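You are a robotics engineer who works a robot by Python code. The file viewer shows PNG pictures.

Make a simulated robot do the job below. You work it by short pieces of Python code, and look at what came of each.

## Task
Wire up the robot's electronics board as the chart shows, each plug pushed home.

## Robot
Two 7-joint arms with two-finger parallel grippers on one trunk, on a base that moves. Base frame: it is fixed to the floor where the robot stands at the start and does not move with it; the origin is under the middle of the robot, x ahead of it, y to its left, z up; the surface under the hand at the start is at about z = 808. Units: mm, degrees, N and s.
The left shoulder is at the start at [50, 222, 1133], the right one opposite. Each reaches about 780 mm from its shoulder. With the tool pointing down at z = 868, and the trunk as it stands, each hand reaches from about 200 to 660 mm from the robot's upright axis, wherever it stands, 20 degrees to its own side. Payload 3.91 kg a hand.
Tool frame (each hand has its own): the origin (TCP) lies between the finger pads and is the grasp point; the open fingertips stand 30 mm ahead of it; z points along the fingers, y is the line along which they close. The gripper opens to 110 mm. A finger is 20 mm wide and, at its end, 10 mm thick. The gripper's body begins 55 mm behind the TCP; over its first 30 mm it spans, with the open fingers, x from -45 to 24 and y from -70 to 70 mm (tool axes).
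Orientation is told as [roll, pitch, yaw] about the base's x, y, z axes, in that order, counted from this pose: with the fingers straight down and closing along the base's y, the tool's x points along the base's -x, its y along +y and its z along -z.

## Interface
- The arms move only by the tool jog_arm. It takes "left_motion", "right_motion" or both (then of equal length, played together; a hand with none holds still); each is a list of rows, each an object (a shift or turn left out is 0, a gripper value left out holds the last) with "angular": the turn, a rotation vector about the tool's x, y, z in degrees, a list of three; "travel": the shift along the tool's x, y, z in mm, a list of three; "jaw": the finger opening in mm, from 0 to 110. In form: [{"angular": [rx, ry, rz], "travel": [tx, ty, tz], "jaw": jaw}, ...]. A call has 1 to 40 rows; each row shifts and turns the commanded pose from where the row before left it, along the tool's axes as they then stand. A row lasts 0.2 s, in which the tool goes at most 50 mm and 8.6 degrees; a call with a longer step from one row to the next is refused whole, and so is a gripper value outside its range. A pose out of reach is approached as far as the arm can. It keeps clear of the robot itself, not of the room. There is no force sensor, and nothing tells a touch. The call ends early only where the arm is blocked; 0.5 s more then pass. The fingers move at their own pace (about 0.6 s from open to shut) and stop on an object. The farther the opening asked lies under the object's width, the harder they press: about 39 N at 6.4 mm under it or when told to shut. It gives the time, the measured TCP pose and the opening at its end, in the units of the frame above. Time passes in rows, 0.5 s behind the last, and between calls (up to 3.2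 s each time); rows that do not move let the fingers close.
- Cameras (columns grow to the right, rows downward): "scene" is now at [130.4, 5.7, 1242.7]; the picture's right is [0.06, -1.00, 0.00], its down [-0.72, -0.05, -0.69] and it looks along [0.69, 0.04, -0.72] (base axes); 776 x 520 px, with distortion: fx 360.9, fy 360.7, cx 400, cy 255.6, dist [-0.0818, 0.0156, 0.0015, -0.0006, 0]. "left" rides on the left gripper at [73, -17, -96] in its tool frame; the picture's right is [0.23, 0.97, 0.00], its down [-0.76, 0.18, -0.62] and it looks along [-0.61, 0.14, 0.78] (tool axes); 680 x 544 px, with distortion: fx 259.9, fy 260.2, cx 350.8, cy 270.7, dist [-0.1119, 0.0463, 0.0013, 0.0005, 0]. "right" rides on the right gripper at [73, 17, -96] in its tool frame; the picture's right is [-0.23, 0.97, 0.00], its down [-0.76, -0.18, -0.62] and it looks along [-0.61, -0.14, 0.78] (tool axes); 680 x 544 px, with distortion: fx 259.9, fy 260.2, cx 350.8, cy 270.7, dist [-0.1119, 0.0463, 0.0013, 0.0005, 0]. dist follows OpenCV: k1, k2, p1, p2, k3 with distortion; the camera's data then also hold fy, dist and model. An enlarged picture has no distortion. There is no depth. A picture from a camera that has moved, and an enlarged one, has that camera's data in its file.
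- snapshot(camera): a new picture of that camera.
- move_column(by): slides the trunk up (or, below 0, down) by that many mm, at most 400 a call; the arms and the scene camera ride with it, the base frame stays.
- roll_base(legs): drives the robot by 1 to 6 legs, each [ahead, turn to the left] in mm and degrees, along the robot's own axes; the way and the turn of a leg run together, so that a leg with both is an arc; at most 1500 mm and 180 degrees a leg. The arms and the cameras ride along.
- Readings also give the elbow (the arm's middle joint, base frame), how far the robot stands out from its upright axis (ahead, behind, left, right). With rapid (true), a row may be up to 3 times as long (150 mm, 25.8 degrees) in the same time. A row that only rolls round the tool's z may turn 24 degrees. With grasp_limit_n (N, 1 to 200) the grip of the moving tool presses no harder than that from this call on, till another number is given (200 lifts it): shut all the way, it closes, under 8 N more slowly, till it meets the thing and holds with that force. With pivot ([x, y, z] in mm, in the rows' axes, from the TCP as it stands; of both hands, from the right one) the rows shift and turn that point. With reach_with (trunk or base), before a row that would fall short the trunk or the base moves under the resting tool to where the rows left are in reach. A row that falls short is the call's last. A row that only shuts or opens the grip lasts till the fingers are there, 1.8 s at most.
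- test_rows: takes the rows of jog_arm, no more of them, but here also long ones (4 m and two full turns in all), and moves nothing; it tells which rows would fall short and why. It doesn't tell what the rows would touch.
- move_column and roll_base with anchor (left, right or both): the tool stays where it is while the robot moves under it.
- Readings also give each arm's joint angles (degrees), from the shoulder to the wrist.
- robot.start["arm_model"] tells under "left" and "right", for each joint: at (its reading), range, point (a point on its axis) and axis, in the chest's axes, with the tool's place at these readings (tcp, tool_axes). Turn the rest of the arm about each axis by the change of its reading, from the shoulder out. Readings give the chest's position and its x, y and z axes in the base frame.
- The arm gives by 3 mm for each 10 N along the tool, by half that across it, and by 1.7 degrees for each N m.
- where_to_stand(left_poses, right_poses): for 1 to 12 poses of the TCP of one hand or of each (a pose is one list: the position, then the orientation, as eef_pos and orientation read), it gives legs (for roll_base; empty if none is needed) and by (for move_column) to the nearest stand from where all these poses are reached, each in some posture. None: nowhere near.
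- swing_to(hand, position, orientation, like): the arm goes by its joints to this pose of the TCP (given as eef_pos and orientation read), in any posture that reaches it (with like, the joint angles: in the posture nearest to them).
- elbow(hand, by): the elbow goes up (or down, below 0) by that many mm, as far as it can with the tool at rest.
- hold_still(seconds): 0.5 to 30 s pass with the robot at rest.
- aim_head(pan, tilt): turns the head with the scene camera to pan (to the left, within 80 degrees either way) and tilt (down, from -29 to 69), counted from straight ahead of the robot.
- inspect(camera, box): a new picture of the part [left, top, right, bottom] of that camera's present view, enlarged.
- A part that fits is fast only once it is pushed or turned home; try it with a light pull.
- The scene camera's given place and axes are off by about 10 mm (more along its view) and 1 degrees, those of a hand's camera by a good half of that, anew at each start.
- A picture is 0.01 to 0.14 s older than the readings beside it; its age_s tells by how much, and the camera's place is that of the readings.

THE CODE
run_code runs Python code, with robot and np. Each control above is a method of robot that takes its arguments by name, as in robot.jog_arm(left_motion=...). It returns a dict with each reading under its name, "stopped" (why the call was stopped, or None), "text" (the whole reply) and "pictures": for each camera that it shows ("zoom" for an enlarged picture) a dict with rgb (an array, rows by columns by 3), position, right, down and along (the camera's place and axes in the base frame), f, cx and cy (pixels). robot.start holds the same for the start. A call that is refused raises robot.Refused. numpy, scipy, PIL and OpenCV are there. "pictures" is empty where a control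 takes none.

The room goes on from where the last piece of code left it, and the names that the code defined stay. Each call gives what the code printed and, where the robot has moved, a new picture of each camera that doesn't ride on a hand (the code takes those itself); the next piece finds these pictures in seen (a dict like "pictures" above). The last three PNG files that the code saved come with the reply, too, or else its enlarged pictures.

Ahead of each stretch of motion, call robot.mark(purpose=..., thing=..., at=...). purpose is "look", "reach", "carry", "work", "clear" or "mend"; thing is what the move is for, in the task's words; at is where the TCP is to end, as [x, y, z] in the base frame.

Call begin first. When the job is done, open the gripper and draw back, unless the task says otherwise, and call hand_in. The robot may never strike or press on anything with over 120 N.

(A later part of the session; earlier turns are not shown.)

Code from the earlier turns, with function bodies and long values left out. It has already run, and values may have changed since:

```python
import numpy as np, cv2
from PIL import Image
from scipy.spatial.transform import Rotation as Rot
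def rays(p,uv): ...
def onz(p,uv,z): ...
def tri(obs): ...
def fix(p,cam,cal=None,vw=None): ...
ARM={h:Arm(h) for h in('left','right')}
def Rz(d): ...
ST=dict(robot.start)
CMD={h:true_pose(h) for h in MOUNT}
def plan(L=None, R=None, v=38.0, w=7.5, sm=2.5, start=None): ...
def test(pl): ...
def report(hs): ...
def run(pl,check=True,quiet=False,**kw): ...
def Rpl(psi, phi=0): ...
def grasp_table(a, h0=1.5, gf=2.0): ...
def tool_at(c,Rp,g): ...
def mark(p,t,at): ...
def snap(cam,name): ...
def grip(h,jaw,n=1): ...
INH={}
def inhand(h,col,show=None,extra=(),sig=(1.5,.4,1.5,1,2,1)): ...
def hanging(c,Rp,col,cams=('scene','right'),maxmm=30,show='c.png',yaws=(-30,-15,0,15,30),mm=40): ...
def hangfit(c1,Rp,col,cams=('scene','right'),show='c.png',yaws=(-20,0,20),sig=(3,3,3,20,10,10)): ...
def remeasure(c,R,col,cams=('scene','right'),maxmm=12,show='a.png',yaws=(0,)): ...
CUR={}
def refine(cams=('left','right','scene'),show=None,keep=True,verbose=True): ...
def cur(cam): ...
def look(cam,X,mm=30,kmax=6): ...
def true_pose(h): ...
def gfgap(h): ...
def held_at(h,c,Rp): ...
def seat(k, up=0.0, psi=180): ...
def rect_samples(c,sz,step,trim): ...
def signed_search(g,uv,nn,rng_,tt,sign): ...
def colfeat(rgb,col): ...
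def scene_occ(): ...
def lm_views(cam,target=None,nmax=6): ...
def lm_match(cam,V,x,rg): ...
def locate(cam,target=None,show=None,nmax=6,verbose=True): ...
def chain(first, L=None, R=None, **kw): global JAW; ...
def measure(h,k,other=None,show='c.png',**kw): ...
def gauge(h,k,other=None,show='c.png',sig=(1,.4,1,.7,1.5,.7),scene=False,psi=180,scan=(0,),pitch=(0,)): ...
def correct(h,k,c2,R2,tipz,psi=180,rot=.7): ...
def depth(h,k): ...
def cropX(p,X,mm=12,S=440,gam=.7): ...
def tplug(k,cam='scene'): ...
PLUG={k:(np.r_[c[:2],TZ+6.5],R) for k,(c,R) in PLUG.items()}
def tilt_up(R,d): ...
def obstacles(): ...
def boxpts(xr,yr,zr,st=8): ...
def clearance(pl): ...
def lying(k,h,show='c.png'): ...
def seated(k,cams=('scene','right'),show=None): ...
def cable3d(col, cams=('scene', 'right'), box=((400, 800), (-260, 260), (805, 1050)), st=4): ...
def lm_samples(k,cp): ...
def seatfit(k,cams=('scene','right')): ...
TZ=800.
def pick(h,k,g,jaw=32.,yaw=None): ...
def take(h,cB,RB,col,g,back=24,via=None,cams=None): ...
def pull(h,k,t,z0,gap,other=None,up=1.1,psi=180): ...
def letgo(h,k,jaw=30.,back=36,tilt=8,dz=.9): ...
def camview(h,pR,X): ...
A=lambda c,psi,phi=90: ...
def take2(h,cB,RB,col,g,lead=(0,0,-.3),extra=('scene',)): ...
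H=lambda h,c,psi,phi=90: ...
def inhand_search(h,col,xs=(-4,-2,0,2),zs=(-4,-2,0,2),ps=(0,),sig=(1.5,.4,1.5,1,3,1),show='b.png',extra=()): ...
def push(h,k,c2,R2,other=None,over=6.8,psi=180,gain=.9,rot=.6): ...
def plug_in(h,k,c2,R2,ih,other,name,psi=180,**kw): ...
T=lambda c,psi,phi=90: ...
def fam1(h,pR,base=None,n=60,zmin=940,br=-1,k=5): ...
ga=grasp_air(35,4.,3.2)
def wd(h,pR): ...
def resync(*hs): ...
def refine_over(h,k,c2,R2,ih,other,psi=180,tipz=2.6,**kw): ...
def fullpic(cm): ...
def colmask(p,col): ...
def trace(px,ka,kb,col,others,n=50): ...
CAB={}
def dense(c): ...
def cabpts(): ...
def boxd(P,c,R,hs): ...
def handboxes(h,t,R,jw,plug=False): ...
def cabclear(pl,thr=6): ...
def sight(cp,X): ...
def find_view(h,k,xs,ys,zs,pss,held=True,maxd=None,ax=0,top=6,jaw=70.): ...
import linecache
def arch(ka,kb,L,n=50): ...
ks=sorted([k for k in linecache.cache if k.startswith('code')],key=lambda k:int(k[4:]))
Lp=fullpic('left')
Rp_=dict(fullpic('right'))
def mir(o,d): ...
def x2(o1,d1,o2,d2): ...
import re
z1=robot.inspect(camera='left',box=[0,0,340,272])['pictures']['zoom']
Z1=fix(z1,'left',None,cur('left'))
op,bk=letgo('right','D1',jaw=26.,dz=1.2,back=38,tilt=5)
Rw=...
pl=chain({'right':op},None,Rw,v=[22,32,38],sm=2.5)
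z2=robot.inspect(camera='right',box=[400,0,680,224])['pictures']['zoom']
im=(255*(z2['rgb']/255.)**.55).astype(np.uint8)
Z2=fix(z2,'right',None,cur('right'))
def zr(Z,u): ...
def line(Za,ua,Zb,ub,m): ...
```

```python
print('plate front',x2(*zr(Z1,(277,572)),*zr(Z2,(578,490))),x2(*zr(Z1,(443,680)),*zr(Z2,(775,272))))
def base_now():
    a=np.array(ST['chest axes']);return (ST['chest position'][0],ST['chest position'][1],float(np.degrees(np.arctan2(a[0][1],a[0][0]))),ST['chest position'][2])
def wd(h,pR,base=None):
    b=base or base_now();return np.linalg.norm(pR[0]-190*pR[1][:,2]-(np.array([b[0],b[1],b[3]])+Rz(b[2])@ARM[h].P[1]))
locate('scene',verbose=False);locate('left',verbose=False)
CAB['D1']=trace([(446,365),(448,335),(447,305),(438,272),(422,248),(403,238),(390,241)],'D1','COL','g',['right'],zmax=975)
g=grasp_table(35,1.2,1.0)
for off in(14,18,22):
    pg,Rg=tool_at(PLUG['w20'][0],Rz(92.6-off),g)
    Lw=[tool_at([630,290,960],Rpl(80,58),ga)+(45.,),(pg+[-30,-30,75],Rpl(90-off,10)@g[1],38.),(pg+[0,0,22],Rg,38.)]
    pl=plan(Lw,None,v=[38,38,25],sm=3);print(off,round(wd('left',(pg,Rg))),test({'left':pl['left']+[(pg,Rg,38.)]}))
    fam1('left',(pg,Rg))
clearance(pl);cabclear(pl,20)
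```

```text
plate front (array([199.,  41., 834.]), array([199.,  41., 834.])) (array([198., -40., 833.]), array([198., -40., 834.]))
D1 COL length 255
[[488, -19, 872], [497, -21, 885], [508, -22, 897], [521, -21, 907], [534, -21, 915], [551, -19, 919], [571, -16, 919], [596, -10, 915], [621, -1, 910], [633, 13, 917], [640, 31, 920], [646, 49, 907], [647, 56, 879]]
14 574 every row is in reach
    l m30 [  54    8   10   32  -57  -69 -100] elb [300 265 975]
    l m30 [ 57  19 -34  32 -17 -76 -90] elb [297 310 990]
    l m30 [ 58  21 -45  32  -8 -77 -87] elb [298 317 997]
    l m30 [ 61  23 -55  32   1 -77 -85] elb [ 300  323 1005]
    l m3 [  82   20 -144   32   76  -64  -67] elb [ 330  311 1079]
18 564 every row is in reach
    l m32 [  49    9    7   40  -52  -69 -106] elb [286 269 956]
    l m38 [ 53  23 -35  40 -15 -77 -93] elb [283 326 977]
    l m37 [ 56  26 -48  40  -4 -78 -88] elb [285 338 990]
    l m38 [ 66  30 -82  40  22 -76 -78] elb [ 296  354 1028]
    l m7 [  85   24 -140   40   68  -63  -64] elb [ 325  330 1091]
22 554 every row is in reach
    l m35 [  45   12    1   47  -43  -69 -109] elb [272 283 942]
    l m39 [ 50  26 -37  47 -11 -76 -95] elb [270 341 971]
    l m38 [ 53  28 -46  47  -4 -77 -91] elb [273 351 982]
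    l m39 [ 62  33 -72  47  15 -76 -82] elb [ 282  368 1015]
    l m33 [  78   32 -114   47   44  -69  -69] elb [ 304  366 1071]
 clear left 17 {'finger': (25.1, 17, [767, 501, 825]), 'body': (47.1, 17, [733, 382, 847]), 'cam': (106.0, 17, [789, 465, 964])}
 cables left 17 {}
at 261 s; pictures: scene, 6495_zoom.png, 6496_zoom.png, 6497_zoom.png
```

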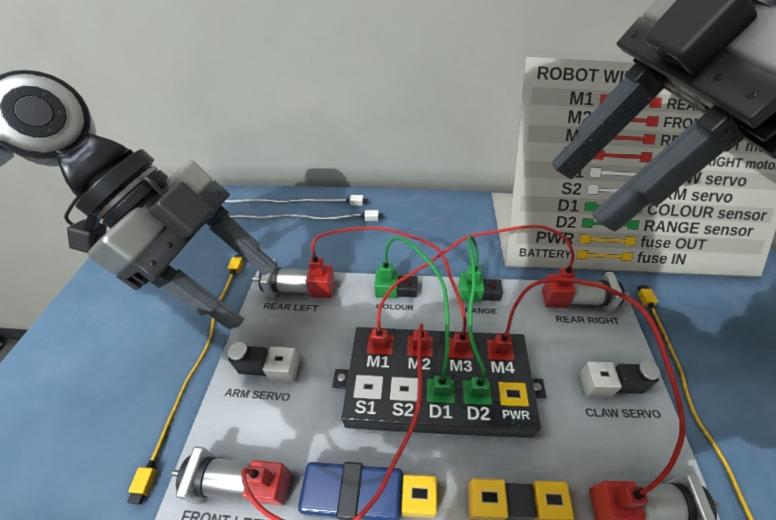

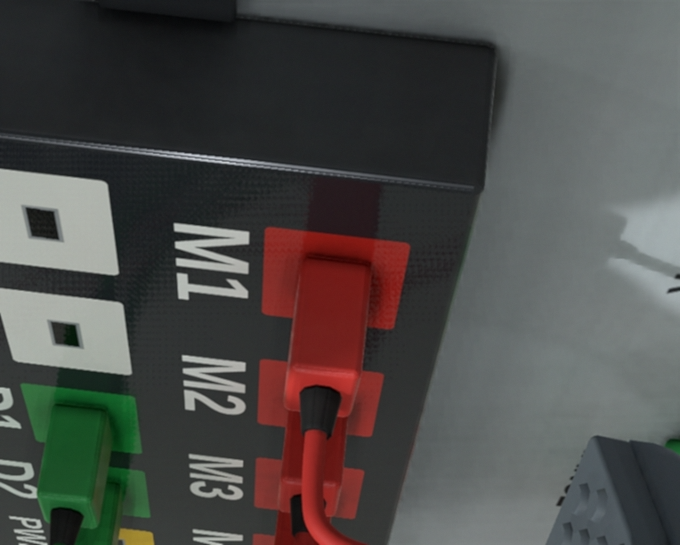

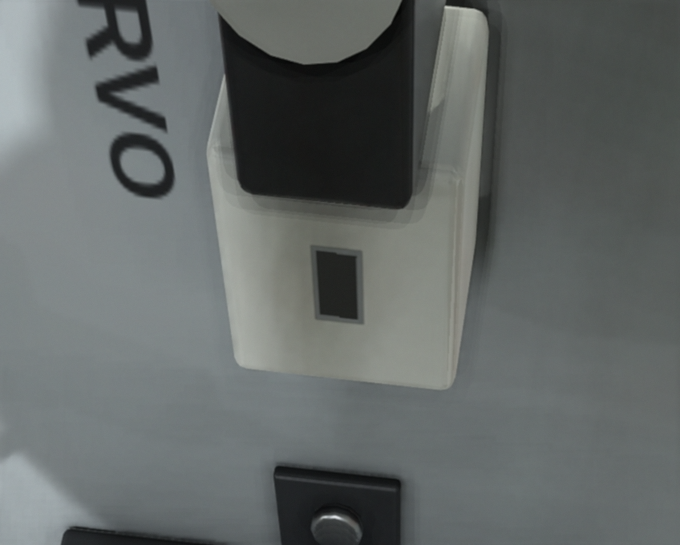

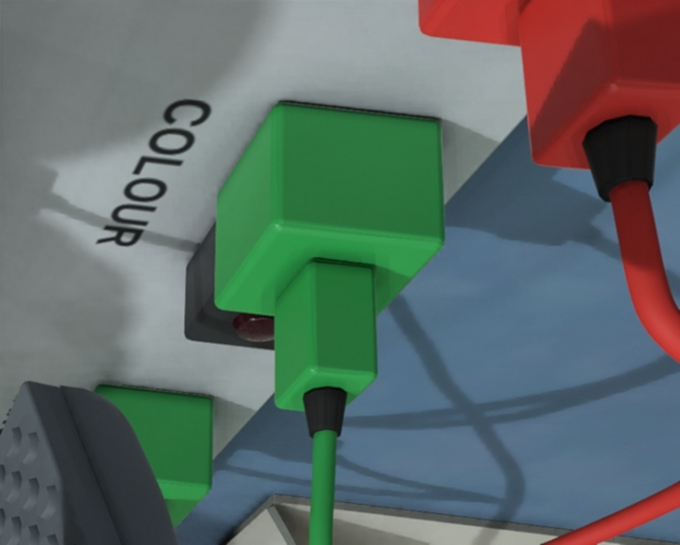

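```python
off=18;pg,Rg=tool_at(PLUG['w20'][0],Rz(92.6-off),g)
Lw=[tool_at([630,290,960],Rpl(80,58),ga)+(45.,),(pg+[-30,-30,75],Rpl(90-off,10)@g[1],38.),(pg+[0,0,22],Rg,38.)]
pl=plan(Lw,None,v=[38,38,25],sm=3)
mark('reach','white lead for S2 - arm servo',pg);run(pl);snap('left','a.png');c,Rp=lying('w20','left')
o=lying('w10','left','b.png')
```

```text
rows 17 t 264.5 chest z 1132.1
 left: cmd [789.87 473.88 849.1 ] err [-1.58  2.64  2.25] rot [0.22 0.25 0.1 ] eef-err [-1.27  2.22  1.4 ] gap 38.4 q [  84   30 -124   46   54  -71  -68] elb [ 497  358 1098]
  w20 [794.71 493.48 807.  ] shift [-0.29  0.98 -0.  ] yaw 92.6 inl 1.0
  w10 [854.72 527.32 807.  ] shift [-0.78  0.32 -0.  ] yaw 90.2 inl 0.99
at 265 s; pictures: scene, a.png, c.png, b.png
```

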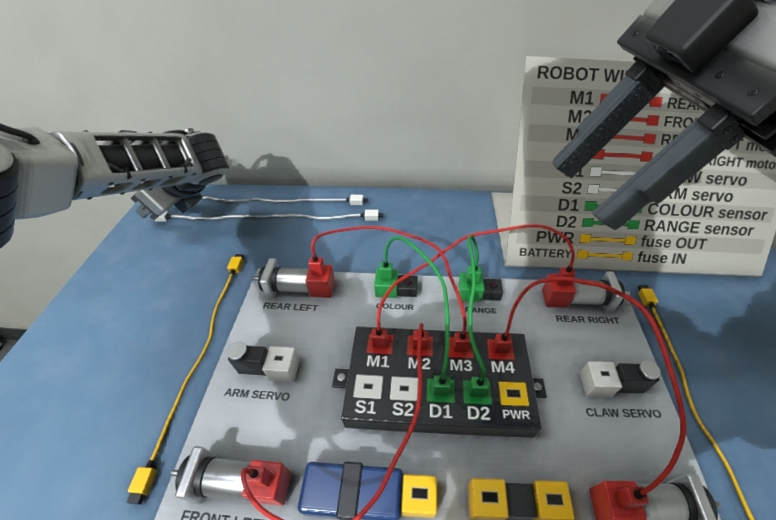

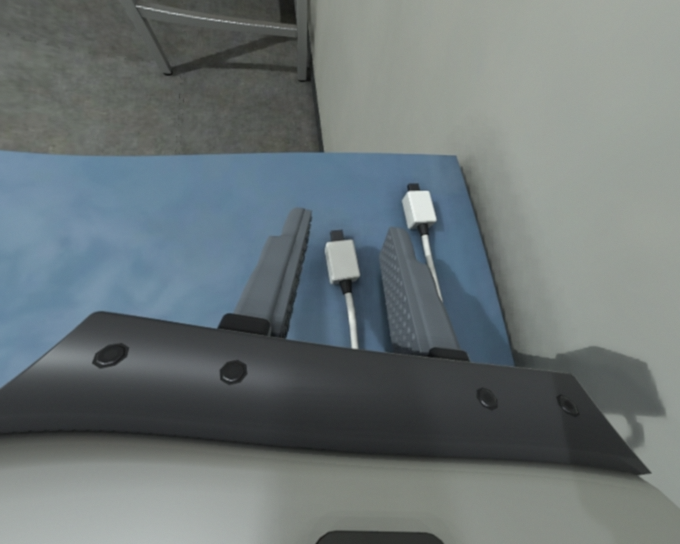

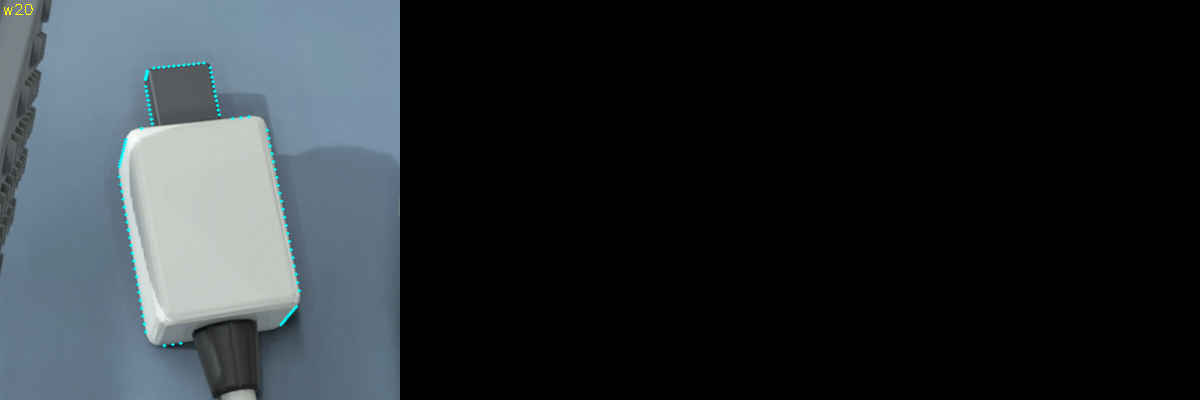

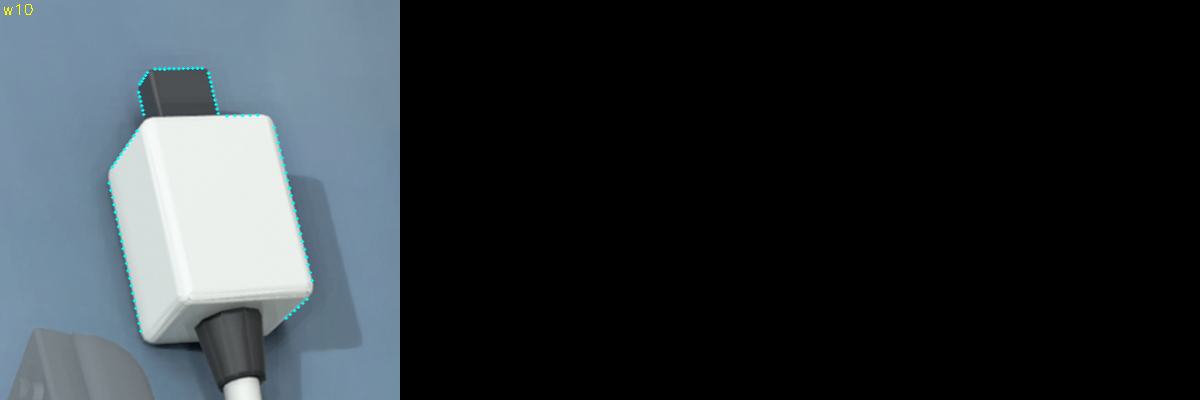

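```python
Lp=fullpic('left');print('table back edge',onz(Lp,[(457,157),(480,235),(513,358)],TZ),'left edge',onz(Lp,[(320,153),(150,156)],TZ));print('wall foot',onz(Lp,[(320,150),(315,100)],0),onz(Lp,[(324,150),(318,100)],80))
pick('left','w20',g,jaw=38.,yaw=92.6-off)
ih=INH['left'];print(Rot.from_matrix(g[1]@ih[1]).as_rotvec(degrees=True));snap('left','a.png');
```

```text
table back edge [[906.57 580.25 800.  ]
 [905.91 508.5  800.  ]
 [906.23 416.94 800.  ]] left edge [[790.85 581.37 800.  ]
 [675.07 581.76 800.  ]]
wall foot [[ 917.24 1270.13   -0.  ]
 [ 922.82 1576.79    0.  ]] [[ 921.27 1201.55   80.  ]
 [ 923.34 1483.31   80.  ]]
  w20 [794.71 493.48 807.  ] shift [-0.29  0.98 -0.  ] yaw 92.6 inl 1.0
 clear left 7 {'finger': (2.1, 7, [778, 495, 802]), 'body': (24.1, 7, [742, 377, 824]), 'cam': (102.8, 7, [792, 463, 941])}
rows 7 t 266.3 chest z 1132.1
 left: cmd [791.16 472.22 826.1 ] err [-2.68  1.55  1.65] rot [0.15 0.17 0.07] eef-err [-2.06  1.18  3.5 ] gap 15.8 q [  80   28 -123   41   53  -69  -68] elb [ 496  347 1073]
  in hand [-4.97 -0.67 28.09] planned [-5.39  0.   27.35] 0.61
  gf (np.float64(1.95), np.float64(11.25))
[0.08 0.47 0.63]
at 266 s; pictures: scene, b.png, c.png, a.png
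```

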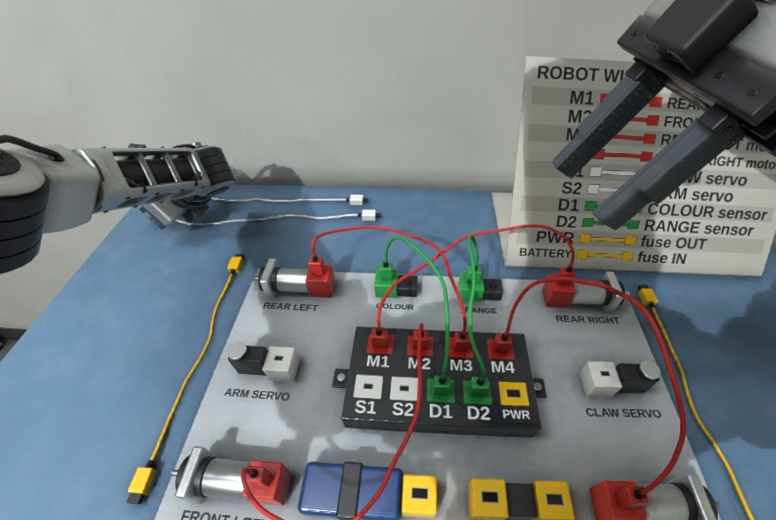

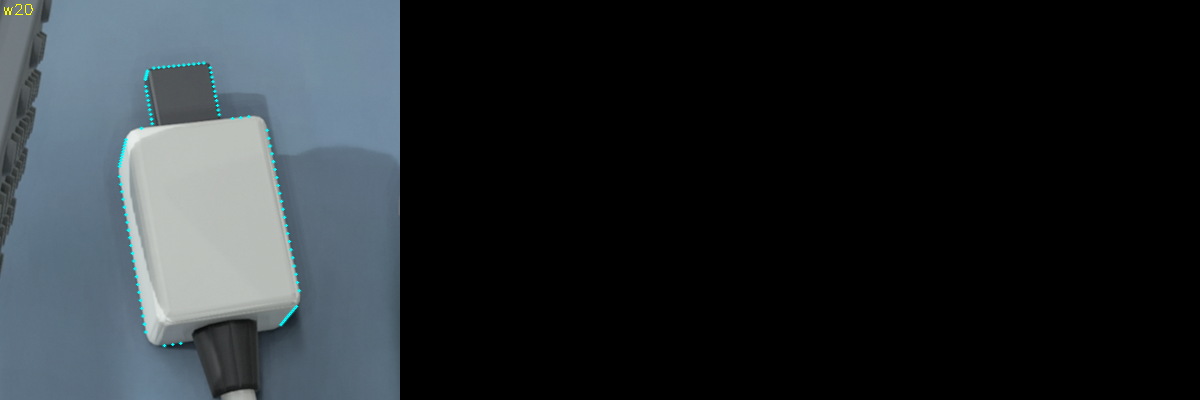

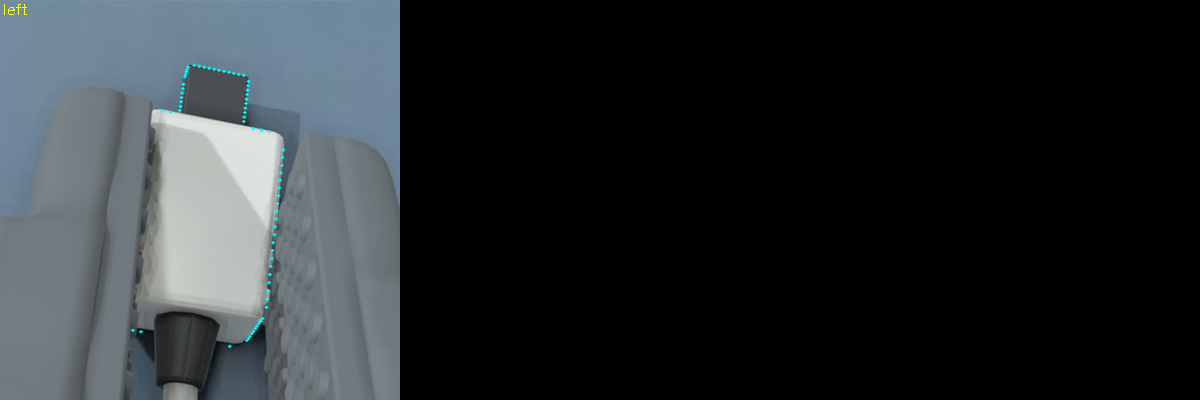

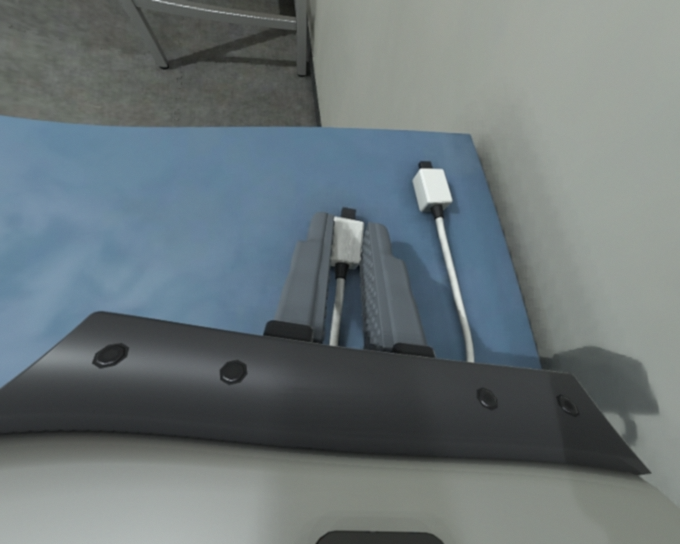

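```python
Lw=[H('left',[790,490,845],75,0),H('left',[765,440,1010],72,20),H('left',[735,350,1165],72,45),H('left',[690,290,1265],78,65),H('left',[625,200,1322],86,84),H('left',[590,115,1322],90,90)]
Rw=[None,None,None,None,None,tool_at([580,-35,1050],Rpl(274,90),ga)+(50.,)]
pl=plan(Lw,Rw,v=[18,38,38,36,32,26],sm=4);clearance(pl);cabclear(pl,20);print(test(pl),[round(wd('left',w)) for w in Lw])
```

```text
clear left 26 {'finger': (4.6, 1, [778, 495, 805]), 'body': (26.5, 1, [742, 377, 827]), 'cam': (103.2, 1, [792, 463, 943])}
 clear right 26 {'finger': (159.3, 26, [622, -63, 1080]), 'body': (141.9, 26, [641, -86, 1103]), 'cam': (179.3, 26, [596, -175, 1081])}
 cables left 26 {}
 cables right 26 {}
left hand would fall short: row 17 (row 17: joint 3, 6 at its end (1 is at the shoulder); short by 31.0 mm and 6.0 degrees; another posture of the arm reaches the last pose; with reach_with the robot looks for a place from which the rows are in reach) [546, 510, 560, 592, 559, 513]
at 266 s; pictures: scene
```

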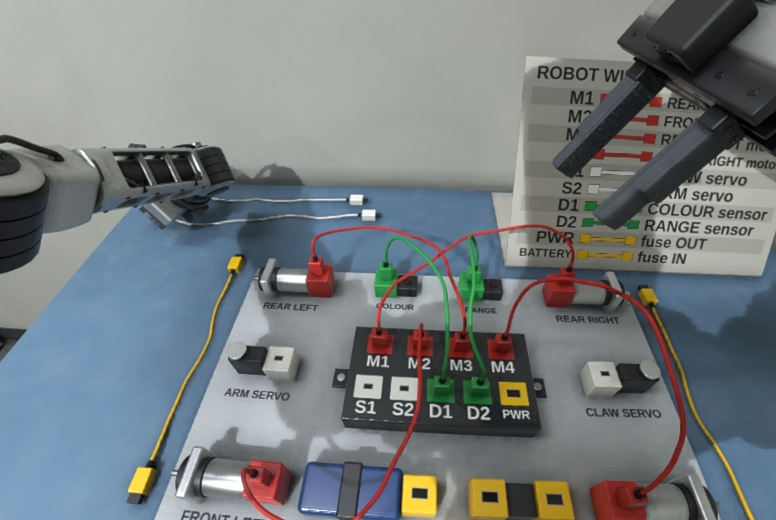

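```python
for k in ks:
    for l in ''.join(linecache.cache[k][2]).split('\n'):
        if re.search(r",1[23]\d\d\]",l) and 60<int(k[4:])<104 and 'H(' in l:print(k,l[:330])
for fin,ps,ph in(([590,115,1322],90,90),([560,115,1315],100,90),([560,115,1315],110,90),([560,115,1305],100,100)):
    Lw=[H('left',[790,490,845],75,0),H('left',[745,440,960],75,35),H('left',[700,350,1090],85,75),H('left',[665,280,1215],ps,ph),H('left',[610,200,1305],ps,ph),H('left',fin,ps,ph)]
    pl=plan(Lw,None,v=[18,38,38,36,32,26],sm=4);print(ps,ph,test(pl)[:150],[round(wd('left',w)) for w in Lw]);fam1('left',Lw[-1],k=3)
```

```text
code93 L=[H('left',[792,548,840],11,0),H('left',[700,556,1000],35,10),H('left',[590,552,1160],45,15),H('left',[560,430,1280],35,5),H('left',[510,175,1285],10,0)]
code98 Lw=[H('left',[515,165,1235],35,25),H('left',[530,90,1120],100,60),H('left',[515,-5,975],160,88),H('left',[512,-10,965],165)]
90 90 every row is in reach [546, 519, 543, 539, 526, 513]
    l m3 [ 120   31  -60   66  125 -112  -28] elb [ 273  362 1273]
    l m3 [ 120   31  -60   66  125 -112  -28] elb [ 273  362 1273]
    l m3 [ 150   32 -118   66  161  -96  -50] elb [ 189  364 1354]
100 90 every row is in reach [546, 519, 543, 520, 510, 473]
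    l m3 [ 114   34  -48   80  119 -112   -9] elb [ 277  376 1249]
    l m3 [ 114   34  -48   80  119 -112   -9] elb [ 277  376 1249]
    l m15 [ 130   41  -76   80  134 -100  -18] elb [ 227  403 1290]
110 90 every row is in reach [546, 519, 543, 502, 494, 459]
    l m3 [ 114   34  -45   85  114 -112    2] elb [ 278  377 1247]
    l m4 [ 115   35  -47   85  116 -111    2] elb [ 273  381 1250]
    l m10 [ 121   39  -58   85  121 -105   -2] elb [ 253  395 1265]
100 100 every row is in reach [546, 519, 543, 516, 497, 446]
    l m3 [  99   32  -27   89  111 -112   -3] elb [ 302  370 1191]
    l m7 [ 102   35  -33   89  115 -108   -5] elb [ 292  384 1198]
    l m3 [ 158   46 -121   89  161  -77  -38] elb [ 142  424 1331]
at 266 s; pictures: scene
```

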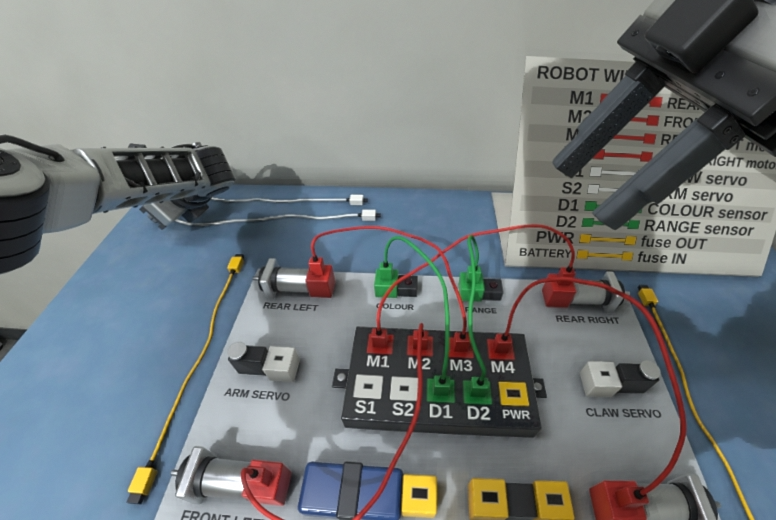

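```python
Lw=[H('left',[790,490,845],75,0),H('left',[760,420,960],78,38),H('left',[732,335,1085],90,78),H('left',[715,295,1175],100,92),H('left',[675,255,1255],100,92),H('left',[620,195,1310],100,92),H('left',[578,115,1316],100,92)]
Rw=[None]*6+[tool_at([585,-35,1048],Rpl(280,90),ga)+(50.,)]
pl=plan(Lw,Rw,v=[18,38,38,36,34,30,24],sm=4);clearance(pl);print(test(pl),[round(wd('left',w)) for w in Lw])
mark('carry','white lead for S2 - arm servo',Lw[-1][0]);run(pl);snap('right','a.png');
```

```text
clear left 30 {'finger': (4.6, 1, [778, 495, 805]), 'body': (26.5, 1, [742, 377, 826]), 'cam': (103.2, 1, [792, 463, 943])}
 clear right 30 {'finger': (151.3, 30, [633, -77, 1105]), 'body': (132.8, 30, [652, -84, 1109]), 'cam': (159.3, 30, [615, -172, 1079])}
every row is in reach [546, 536, 561, 548, 540, 517, 482]
rows 30 t 272.8 chest z 1134.1
 left: cmd [ 574.81  135.47 1335.62] err [ 1.45 -0.28  2.51] rot [0.51 0.12 0.22] eef-err [ 0.09 -0.27  1.28] gap 15.7 q [130  40 -78  77 134 -98 -21] elb [ 411  396 1292]
 right: cmd [ 587.26  -47.82 1069.51] err [-0.99  1.62  0.71] rot [-0.25 -0.1   0.04] eef-err [ 0.84 -1.48  0.59] gap 49.2 q [104  41 -91 104 124 -68 -40] elb [ 457 -399 1192]
at 273 s; pictures: scene, a.png
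```

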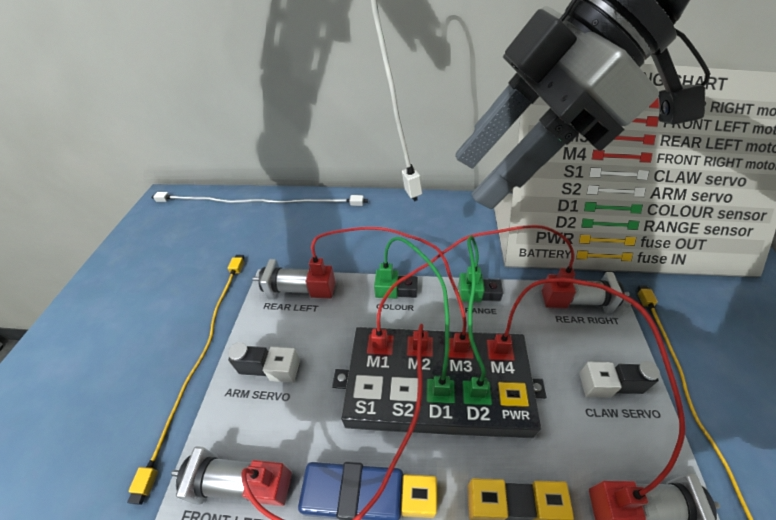

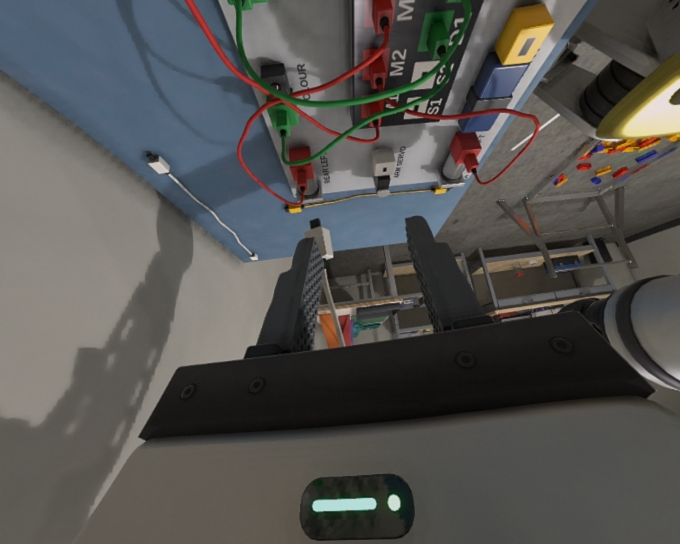

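```python
locate('scene',verbose=False); locate('right',verbose=False); snap('scene','a.png'); snap('right','b.png')
```

```text
at 277 s; pictures: a.png, b.png
```

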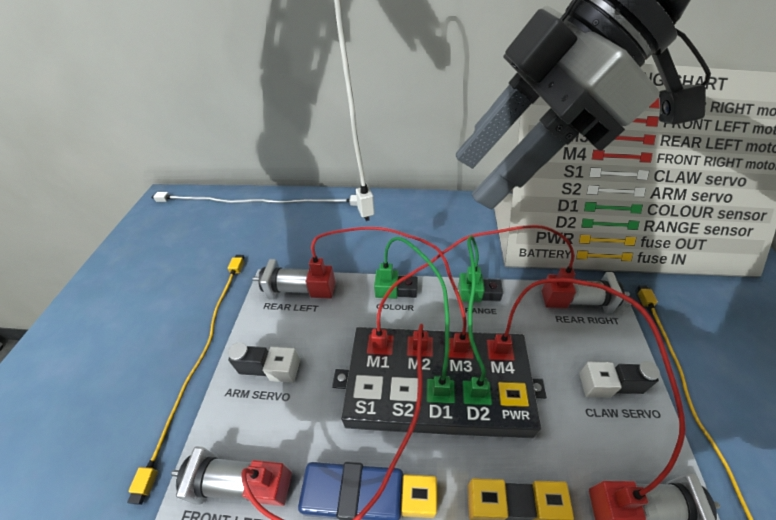

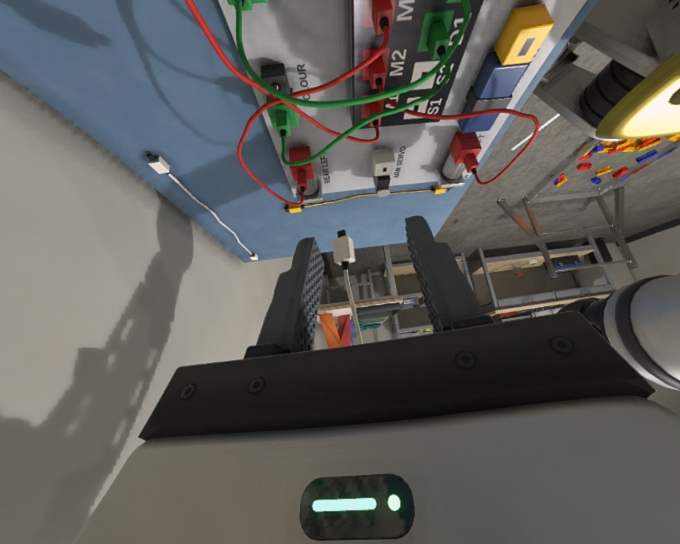

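```python
print(ST['time']);r_=robot.snapshot(camera='scene');print({k:v for k,v in r_.items() if k in('time',)},r_['pictures']['scene'].get('age_s'))
snap('scene','a.png'); snap('right','b.png')
S=fullpic('scene');Rr=fullpic('right');c0,e=tri([(S,(365,203)),(Rr,(344,248))]);print(c0,e)
```

```text
272.8
{} 0.024
[ 594.74   64.86 1009.1 ] [np.float64(0.5464922673612729), np.float64(0.5464922673612436)]
at 277 s; pictures: a.png, b.png
```

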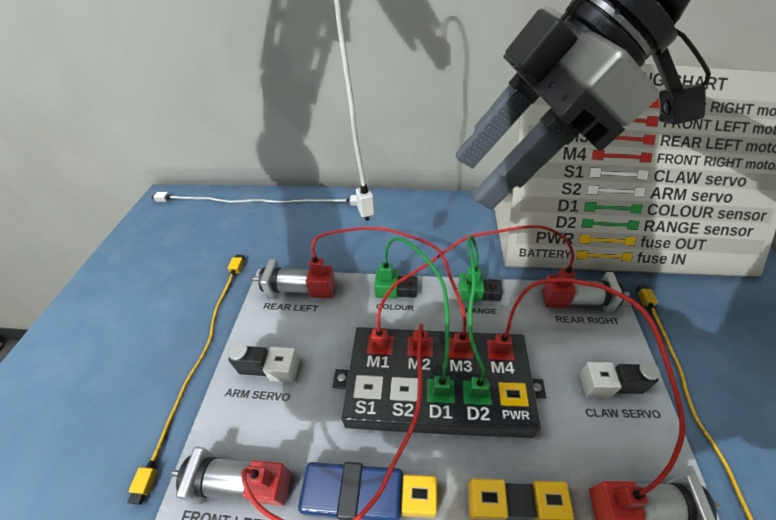

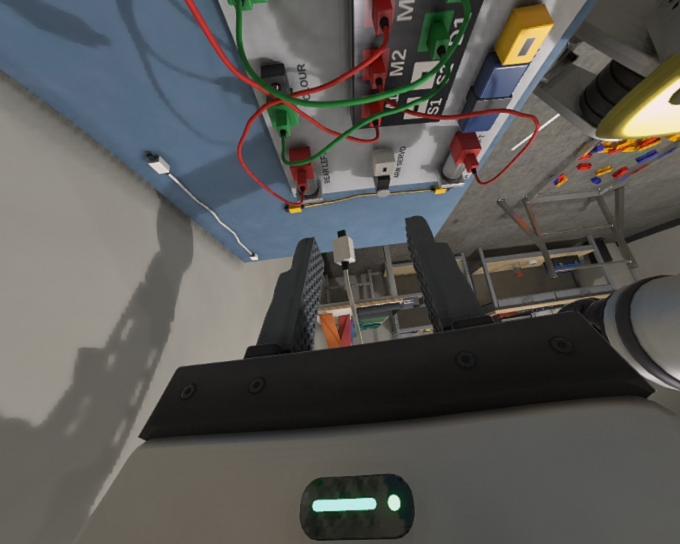

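```python
cB,RB=hangfit(c0,Rpl(275,90),'w',cams=('scene','right'),show='c.png',yaws=(-25,-12,0,12))
```

```text
plug [ 595.13   64.98 1011.1 ] nose [-0.01  0.01 -1.  ] top-face yaw -67.2 inl 0.94 sd [0.05 0.03 0.03 0.32 0.15 0.18]
at 277 s; pictures: c.png
```

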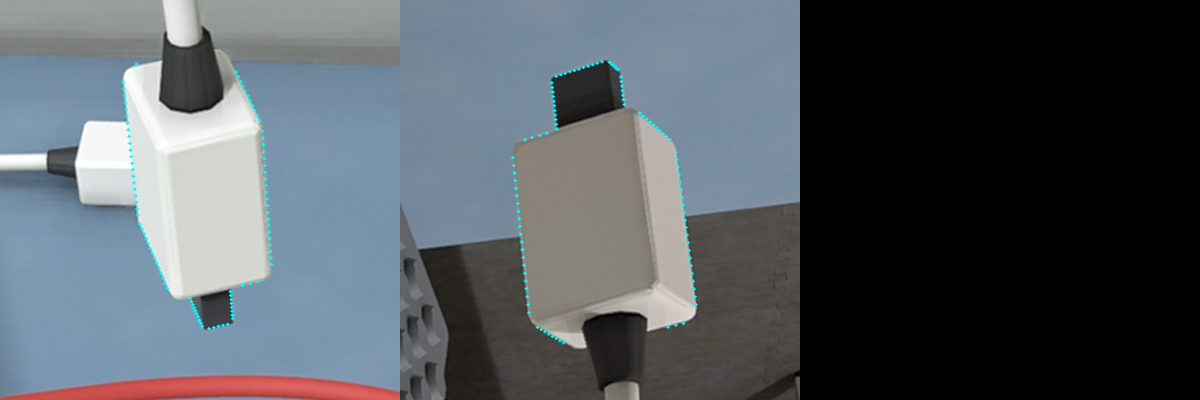

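```python
mark('reach','other plug of the white lead',tool_at(cB,RB,ga)[0]);cB0=cB.copy()
try:
    cB,RB=take('right',cB,RB,'w',ga,back=24)
except Exception as e:print('err',e)
print(cB-cB0)
```

```text
clear right 6 {'finger': (142.7, 6, [634, 52, 1013]), 'body': (122.1, 3, [672, -54, 1105]), 'cam': (97.4, 6, [672, -112, 1058])}
rows 6 t 278.9 chest z 1135.5
 right: cmd [ 609.69   30.68 1041.77] err [-0.51  0.58  2.02] rot [-0.16 -0.03 -0.16] eef-err [-0.99 -0.28  1.63] gap 42.3 q [ 99  23 -90  87 126 -71 -53] elb [ 510 -321 1177]
 blob [ 594.41   66.67 1010.45] [0.02 0.02] [0.81, 0.82]
 plug [ 594.46   66.65 1010.63] nose [-0.01  0.02 -1.  ] top-face yaw -67.1 inl 0.9 sd [0.04 0.02 0.03 0.23 0.16 0.11]
[-0.66  1.66 -0.47]
at 279 s; pictures: scene, a.png
```

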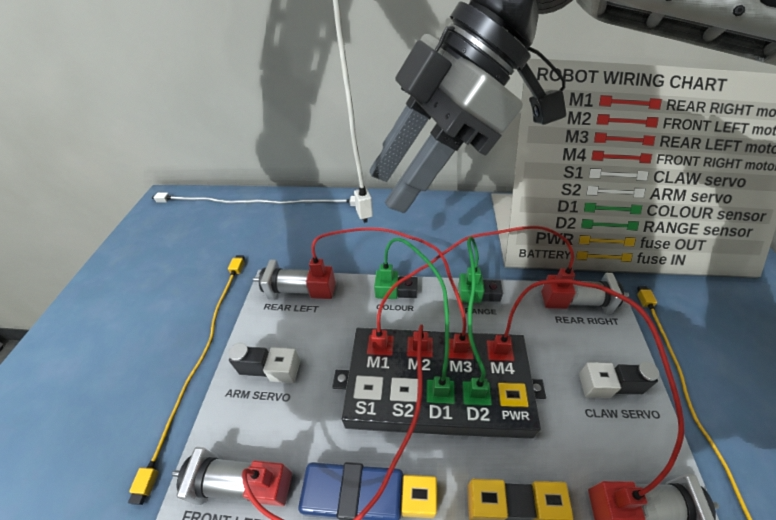

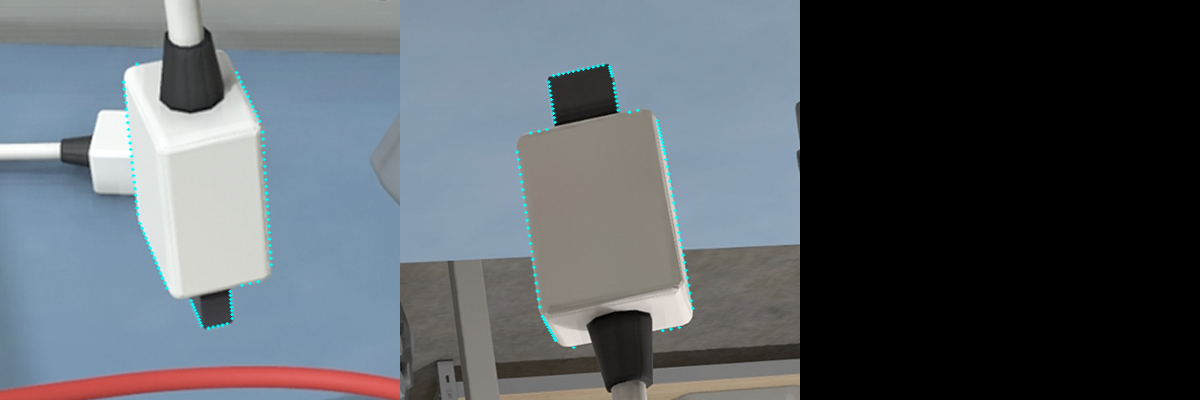

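```python
for cm in('scene','right'):locate(cm,verbose=False)
cB0=cB.copy();cB,RB=remeasure(cB,RB,'w',('scene','right'));print(cB-cB0)
if np.linalg.norm(cB-cB0)<2.5:take2('right',cB,RB,'w',ga,lead=(0,0,-.2))
```

```text
blob [ 594.38   66.66 1010.52] [0.04 0.04] [0.81, 0.19]
 plug [ 594.44   66.64 1010.64] nose [-0.01  0.02 -1.  ] top-face yaw -67.1 inl 0.9 sd [0.04 0.02 0.03 0.23 0.16 0.11]
[-0.02 -0.    0.01]
rows 7 t 280.7 chest z 1135.5
 right: cmd [ 600.02   55.22 1029.47] err [-0.66 -0.08  2.21] rot [-0.03  0.03  0.09] eef-err [ 0.18 -0.22  0.73] gap 15.6 q [ 97  20 -90  87 124 -68 -50] elb [ 514 -308 1169]
  expected [ 1.92 -0.07 24.02]
  in hand [ 1.77 -0.45 23.88] 0.66 gf (np.float64(2.3), np.float64(3.37))
at 281 s; pictures: scene, a.png, b.png
```

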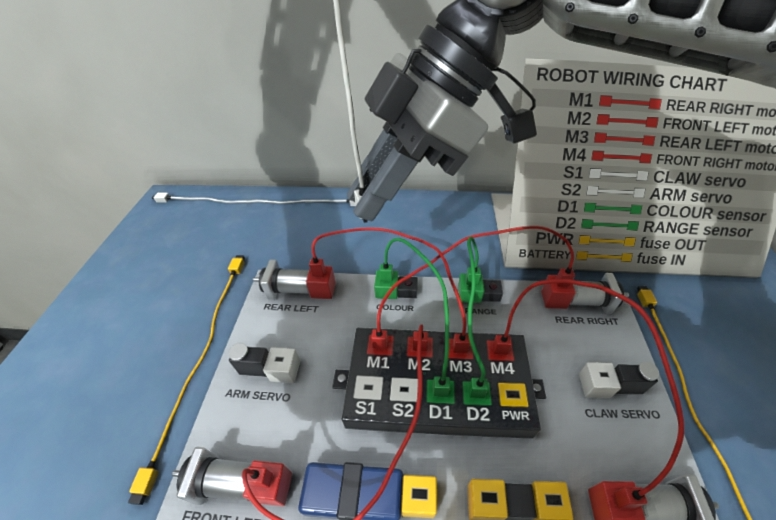

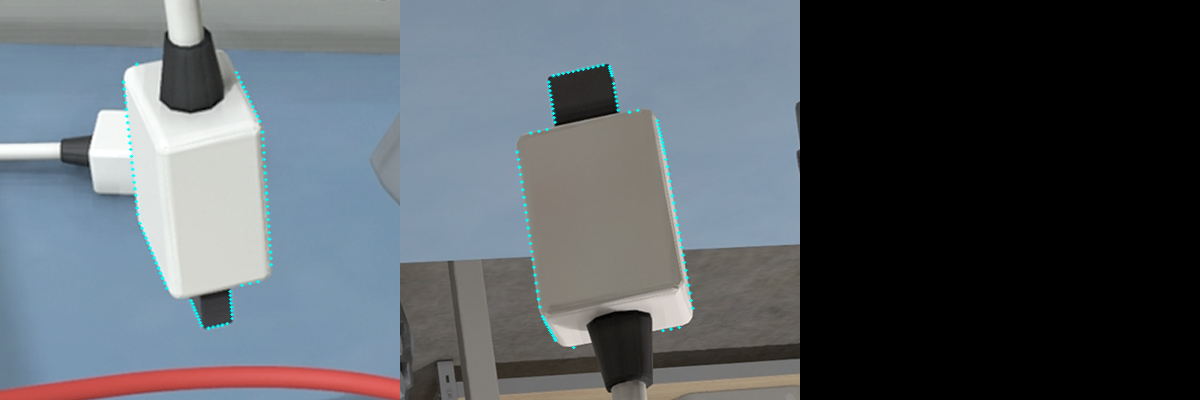

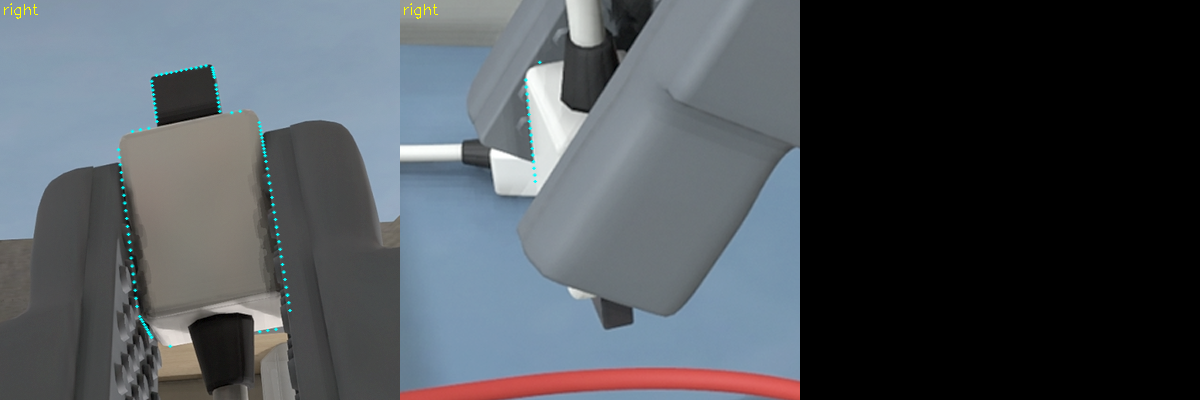

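```python
def rawpose(h):
    sv=CUR.pop(h,None);o=true_pose(h)
    if sv:CUR[h]=sv
    return o
def roll(legs):
    b0={h:rawpose(h) for h in CMD};c0_=np.array(ST['chest position'])
    res=robot.roll_base(legs=legs);ST.update(res);print('t',res['time'],res['stopped'],res['robot x, y, heading'],res['chest position'])
    b1={h:rawpose(h) for h in CMD}
    yw=np.mean([Rot.from_matrix(b1[h][1]@b0[h][1].T).as_rotvec(degrees=True)[2] for h in CMD]);Q=Rz(yw)
    d=np.mean([b1[h][0]-Q@b0[h][0] for h in CMD],0);print(' turn %.2f'%yw,'shift',[b1[h][0]-b0[h][0] for h in CMD]);d[2]=0
    for h in CMD:CMD[h]=(Q@CMD[h][0]+d,Q@CMD[h][1])
    report(CMD)
    if res['stopped']:raise RuntimeError(res['text'])
for b in(70,90,110):print(b,round(wd('left',held_at('left',*seat('ARM',35)),(b,0,0,1133))),round(wd('right',held_at('right',*seat('S2',35)),(b,0,0,1133))))
mark('carry','white lead for S2 - arm servo',CMD['right'][0]-[90,0,0])
roll([[-90,0]])
for cm in('scene','right','left'):locate(cm)
report(CMD)
```

```text
70 280 354
90 261 340
110 242 327
t 282.1 None [90.5, 1.5, 0.0] [87.7, 0.1, 1135.6]
 turn -0.14 shift [array([-92.53,  -1.23,  -0.05]), array([-92.2 ,   1.21,  -0.21])]
 left: cmd [ 482.55  135.49 1335.62] err [ 1.49 -1.52  2.41] rot [0.62 0.11 0.24] eef-err [ 1.15 -1.29  2.18] gap 15.7 q [130  40 -78  78 134 -98 -21] elb [ 318  399 1293]
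 right: cmd [ 507.56   55.17 1029.47] err [-0.4   1.17  2.  ] rot [0.01 0.05 0.07] eef-err [ 0.74 -0.27  1.83] gap 15.6 q [ 97  20 -90  87 124 -68 -50] elb [ 423 -305 1169]
  scene ['BAT', 'FIN', 'FL', 'FOUT', 'FR', 'S2', 'D1', 'S1', 'D2', 'PWR', 'M2', 'M1'] [-0.08 -0.33  0.18  0.03  0.    0.03] inl 0.84 sd [0.29 0.36 0.22]
  right ['S1', 'RL', 'FL', 'ARM'] [ 0.98 -1.32  0.03 -0.09 -0.04  0.06] inl 0.75 sd [0.29 0.26 0.27]
  left ['D2', 'PWR', 'M4', 'RNG', 'FOUT', 'FR'] [ 0.47 -0.01  0.07 -0.08  0.01  0.1 ] inl 0.75 sd [0.74 0.7  0.57]
 left: cmd [ 482.55  135.49 1335.62] err [ 2.13 -1.51  2.62] rot [0.53 0.12 0.34] eef-err [ 1.15 -1.29  2.18] gap 15.7 q [130  40 -78  78 134 -98 -21] elb [ 318  399 1293]
 right: cmd [ 507.56   55.17 1029.47] err [ 0.49 -0.23  1.83] rot [-0.08  0.01  0.13] eef-err [ 0.74 -0.27  1.83] gap 15.6 q [ 97  20 -90  87 124 -68 -50] elb [ 423 -305 1169]
at 282 s; pictures: scene, 6800_zoom.png, 6801_zoom.png, 6802_zoom.png
```

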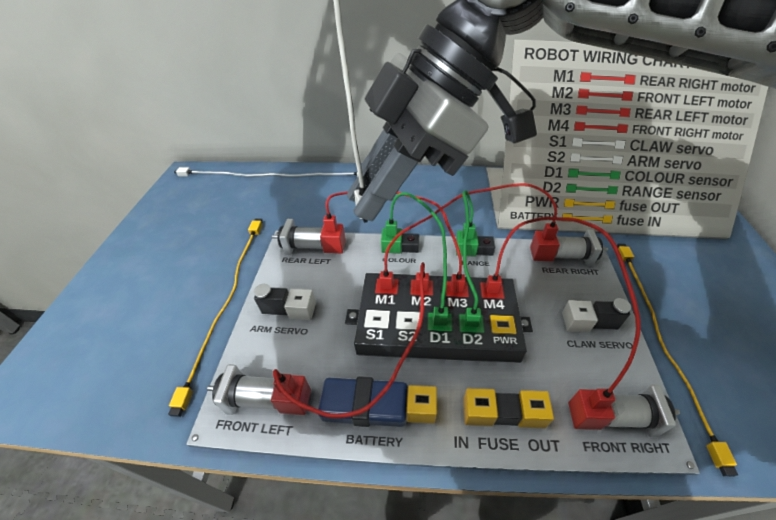

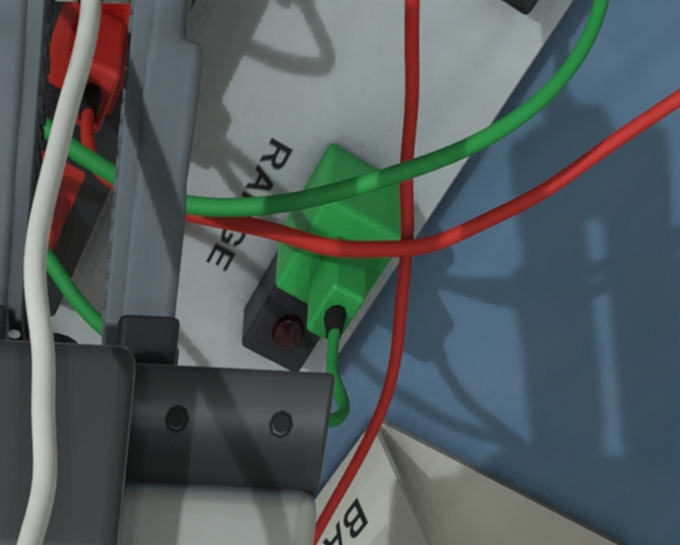

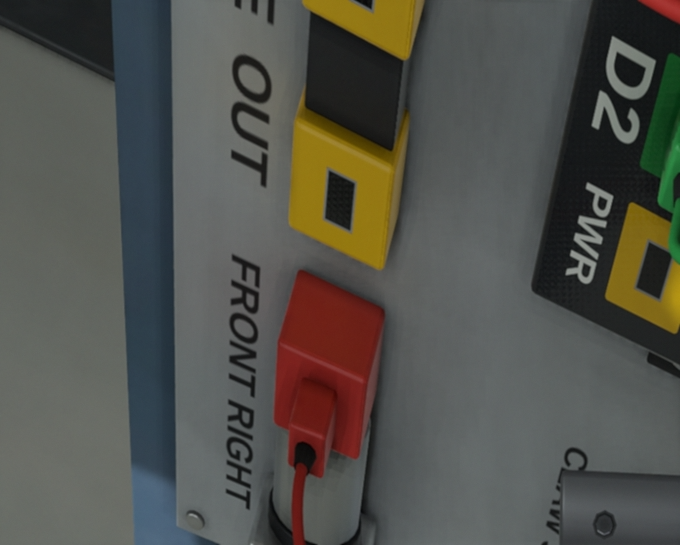

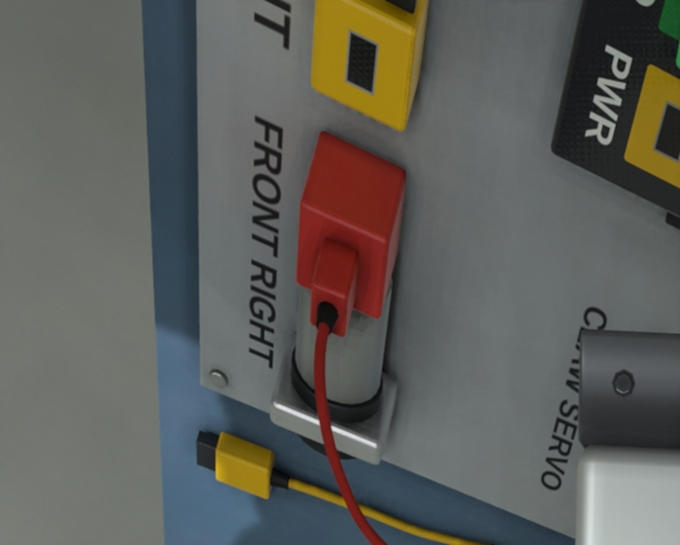

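```python
CAB['M2']=trace([(423,268),(423,290),(422,320),(412,355),(393,388),(365,410),(330,415),(295,404),(280,385)],'M2','FL','r',['right','left'],zmax=940)
CAB['M4']=trace([(499,245),(508,226),(530,217),(570,218),(605,228),(625,255),(637,300),(636,345),(622,378)],'M4','FR','r',['left'],zmax=1010)
find_view('left','S2',range(480,580,20),range(140,230,20),(900,920,940),range(70,150,10),held=True,top=8,maxd=230)
```

```text
M2 FL length 371
[[535, 6, 880], [482, 5, 917], [449, 5, 917], [433, 7, 901], [426, 13, 867], [405, 23, 860], [380, 34, 871], [359, 48, 885], [349, 66, 887], [346, 87, 887], [348, 108, 888], [356, 128, 893], [374, 143, 892]]
M4 FR length 372
[[542, -90, 875], [550, -87, 911], [551, -94, 949], [537, -114, 974], [519, -135, 990], [503, -154, 999], [490, -174, 994], [479, -193, 975], [456, -197, 963], [428, -193, 958], [409, -192, 942], [396, -192, 918], [387, -188, 889]]
   ([560, 220, 900], 90, 47, 'elev 18 az -100 dist 349', array([268., 251.]))
   ([560, 220, 900], 100, 49, 'elev 19 az -97 dist 342', array([238., 241.]))
   ([540, 220, 900], 100, 51, 'elev 19 az -93 dist 340', array([256., 245.]))
   ([520, 220, 900], 100, 52, 'elev 19 az -90 dist 340', array([272., 249.]))
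   ([480, 220, 900], 110, 55, 'elev 19 az -79 dist 338', array([277., 250.]))
   ([500, 220, 900], 110, 54, 'elev 19 az -82 dist 335', array([261., 245.]))
   ([520, 220, 900], 110, 53, 'elev 19 az -86 dist 333', array([243., 240.]))
   ([560, 220, 900], 110, 51, 'elev 19 az -93 dist 332', array([206., 229.]))
at 282 s; pictures: none, as the robot has not moved
```

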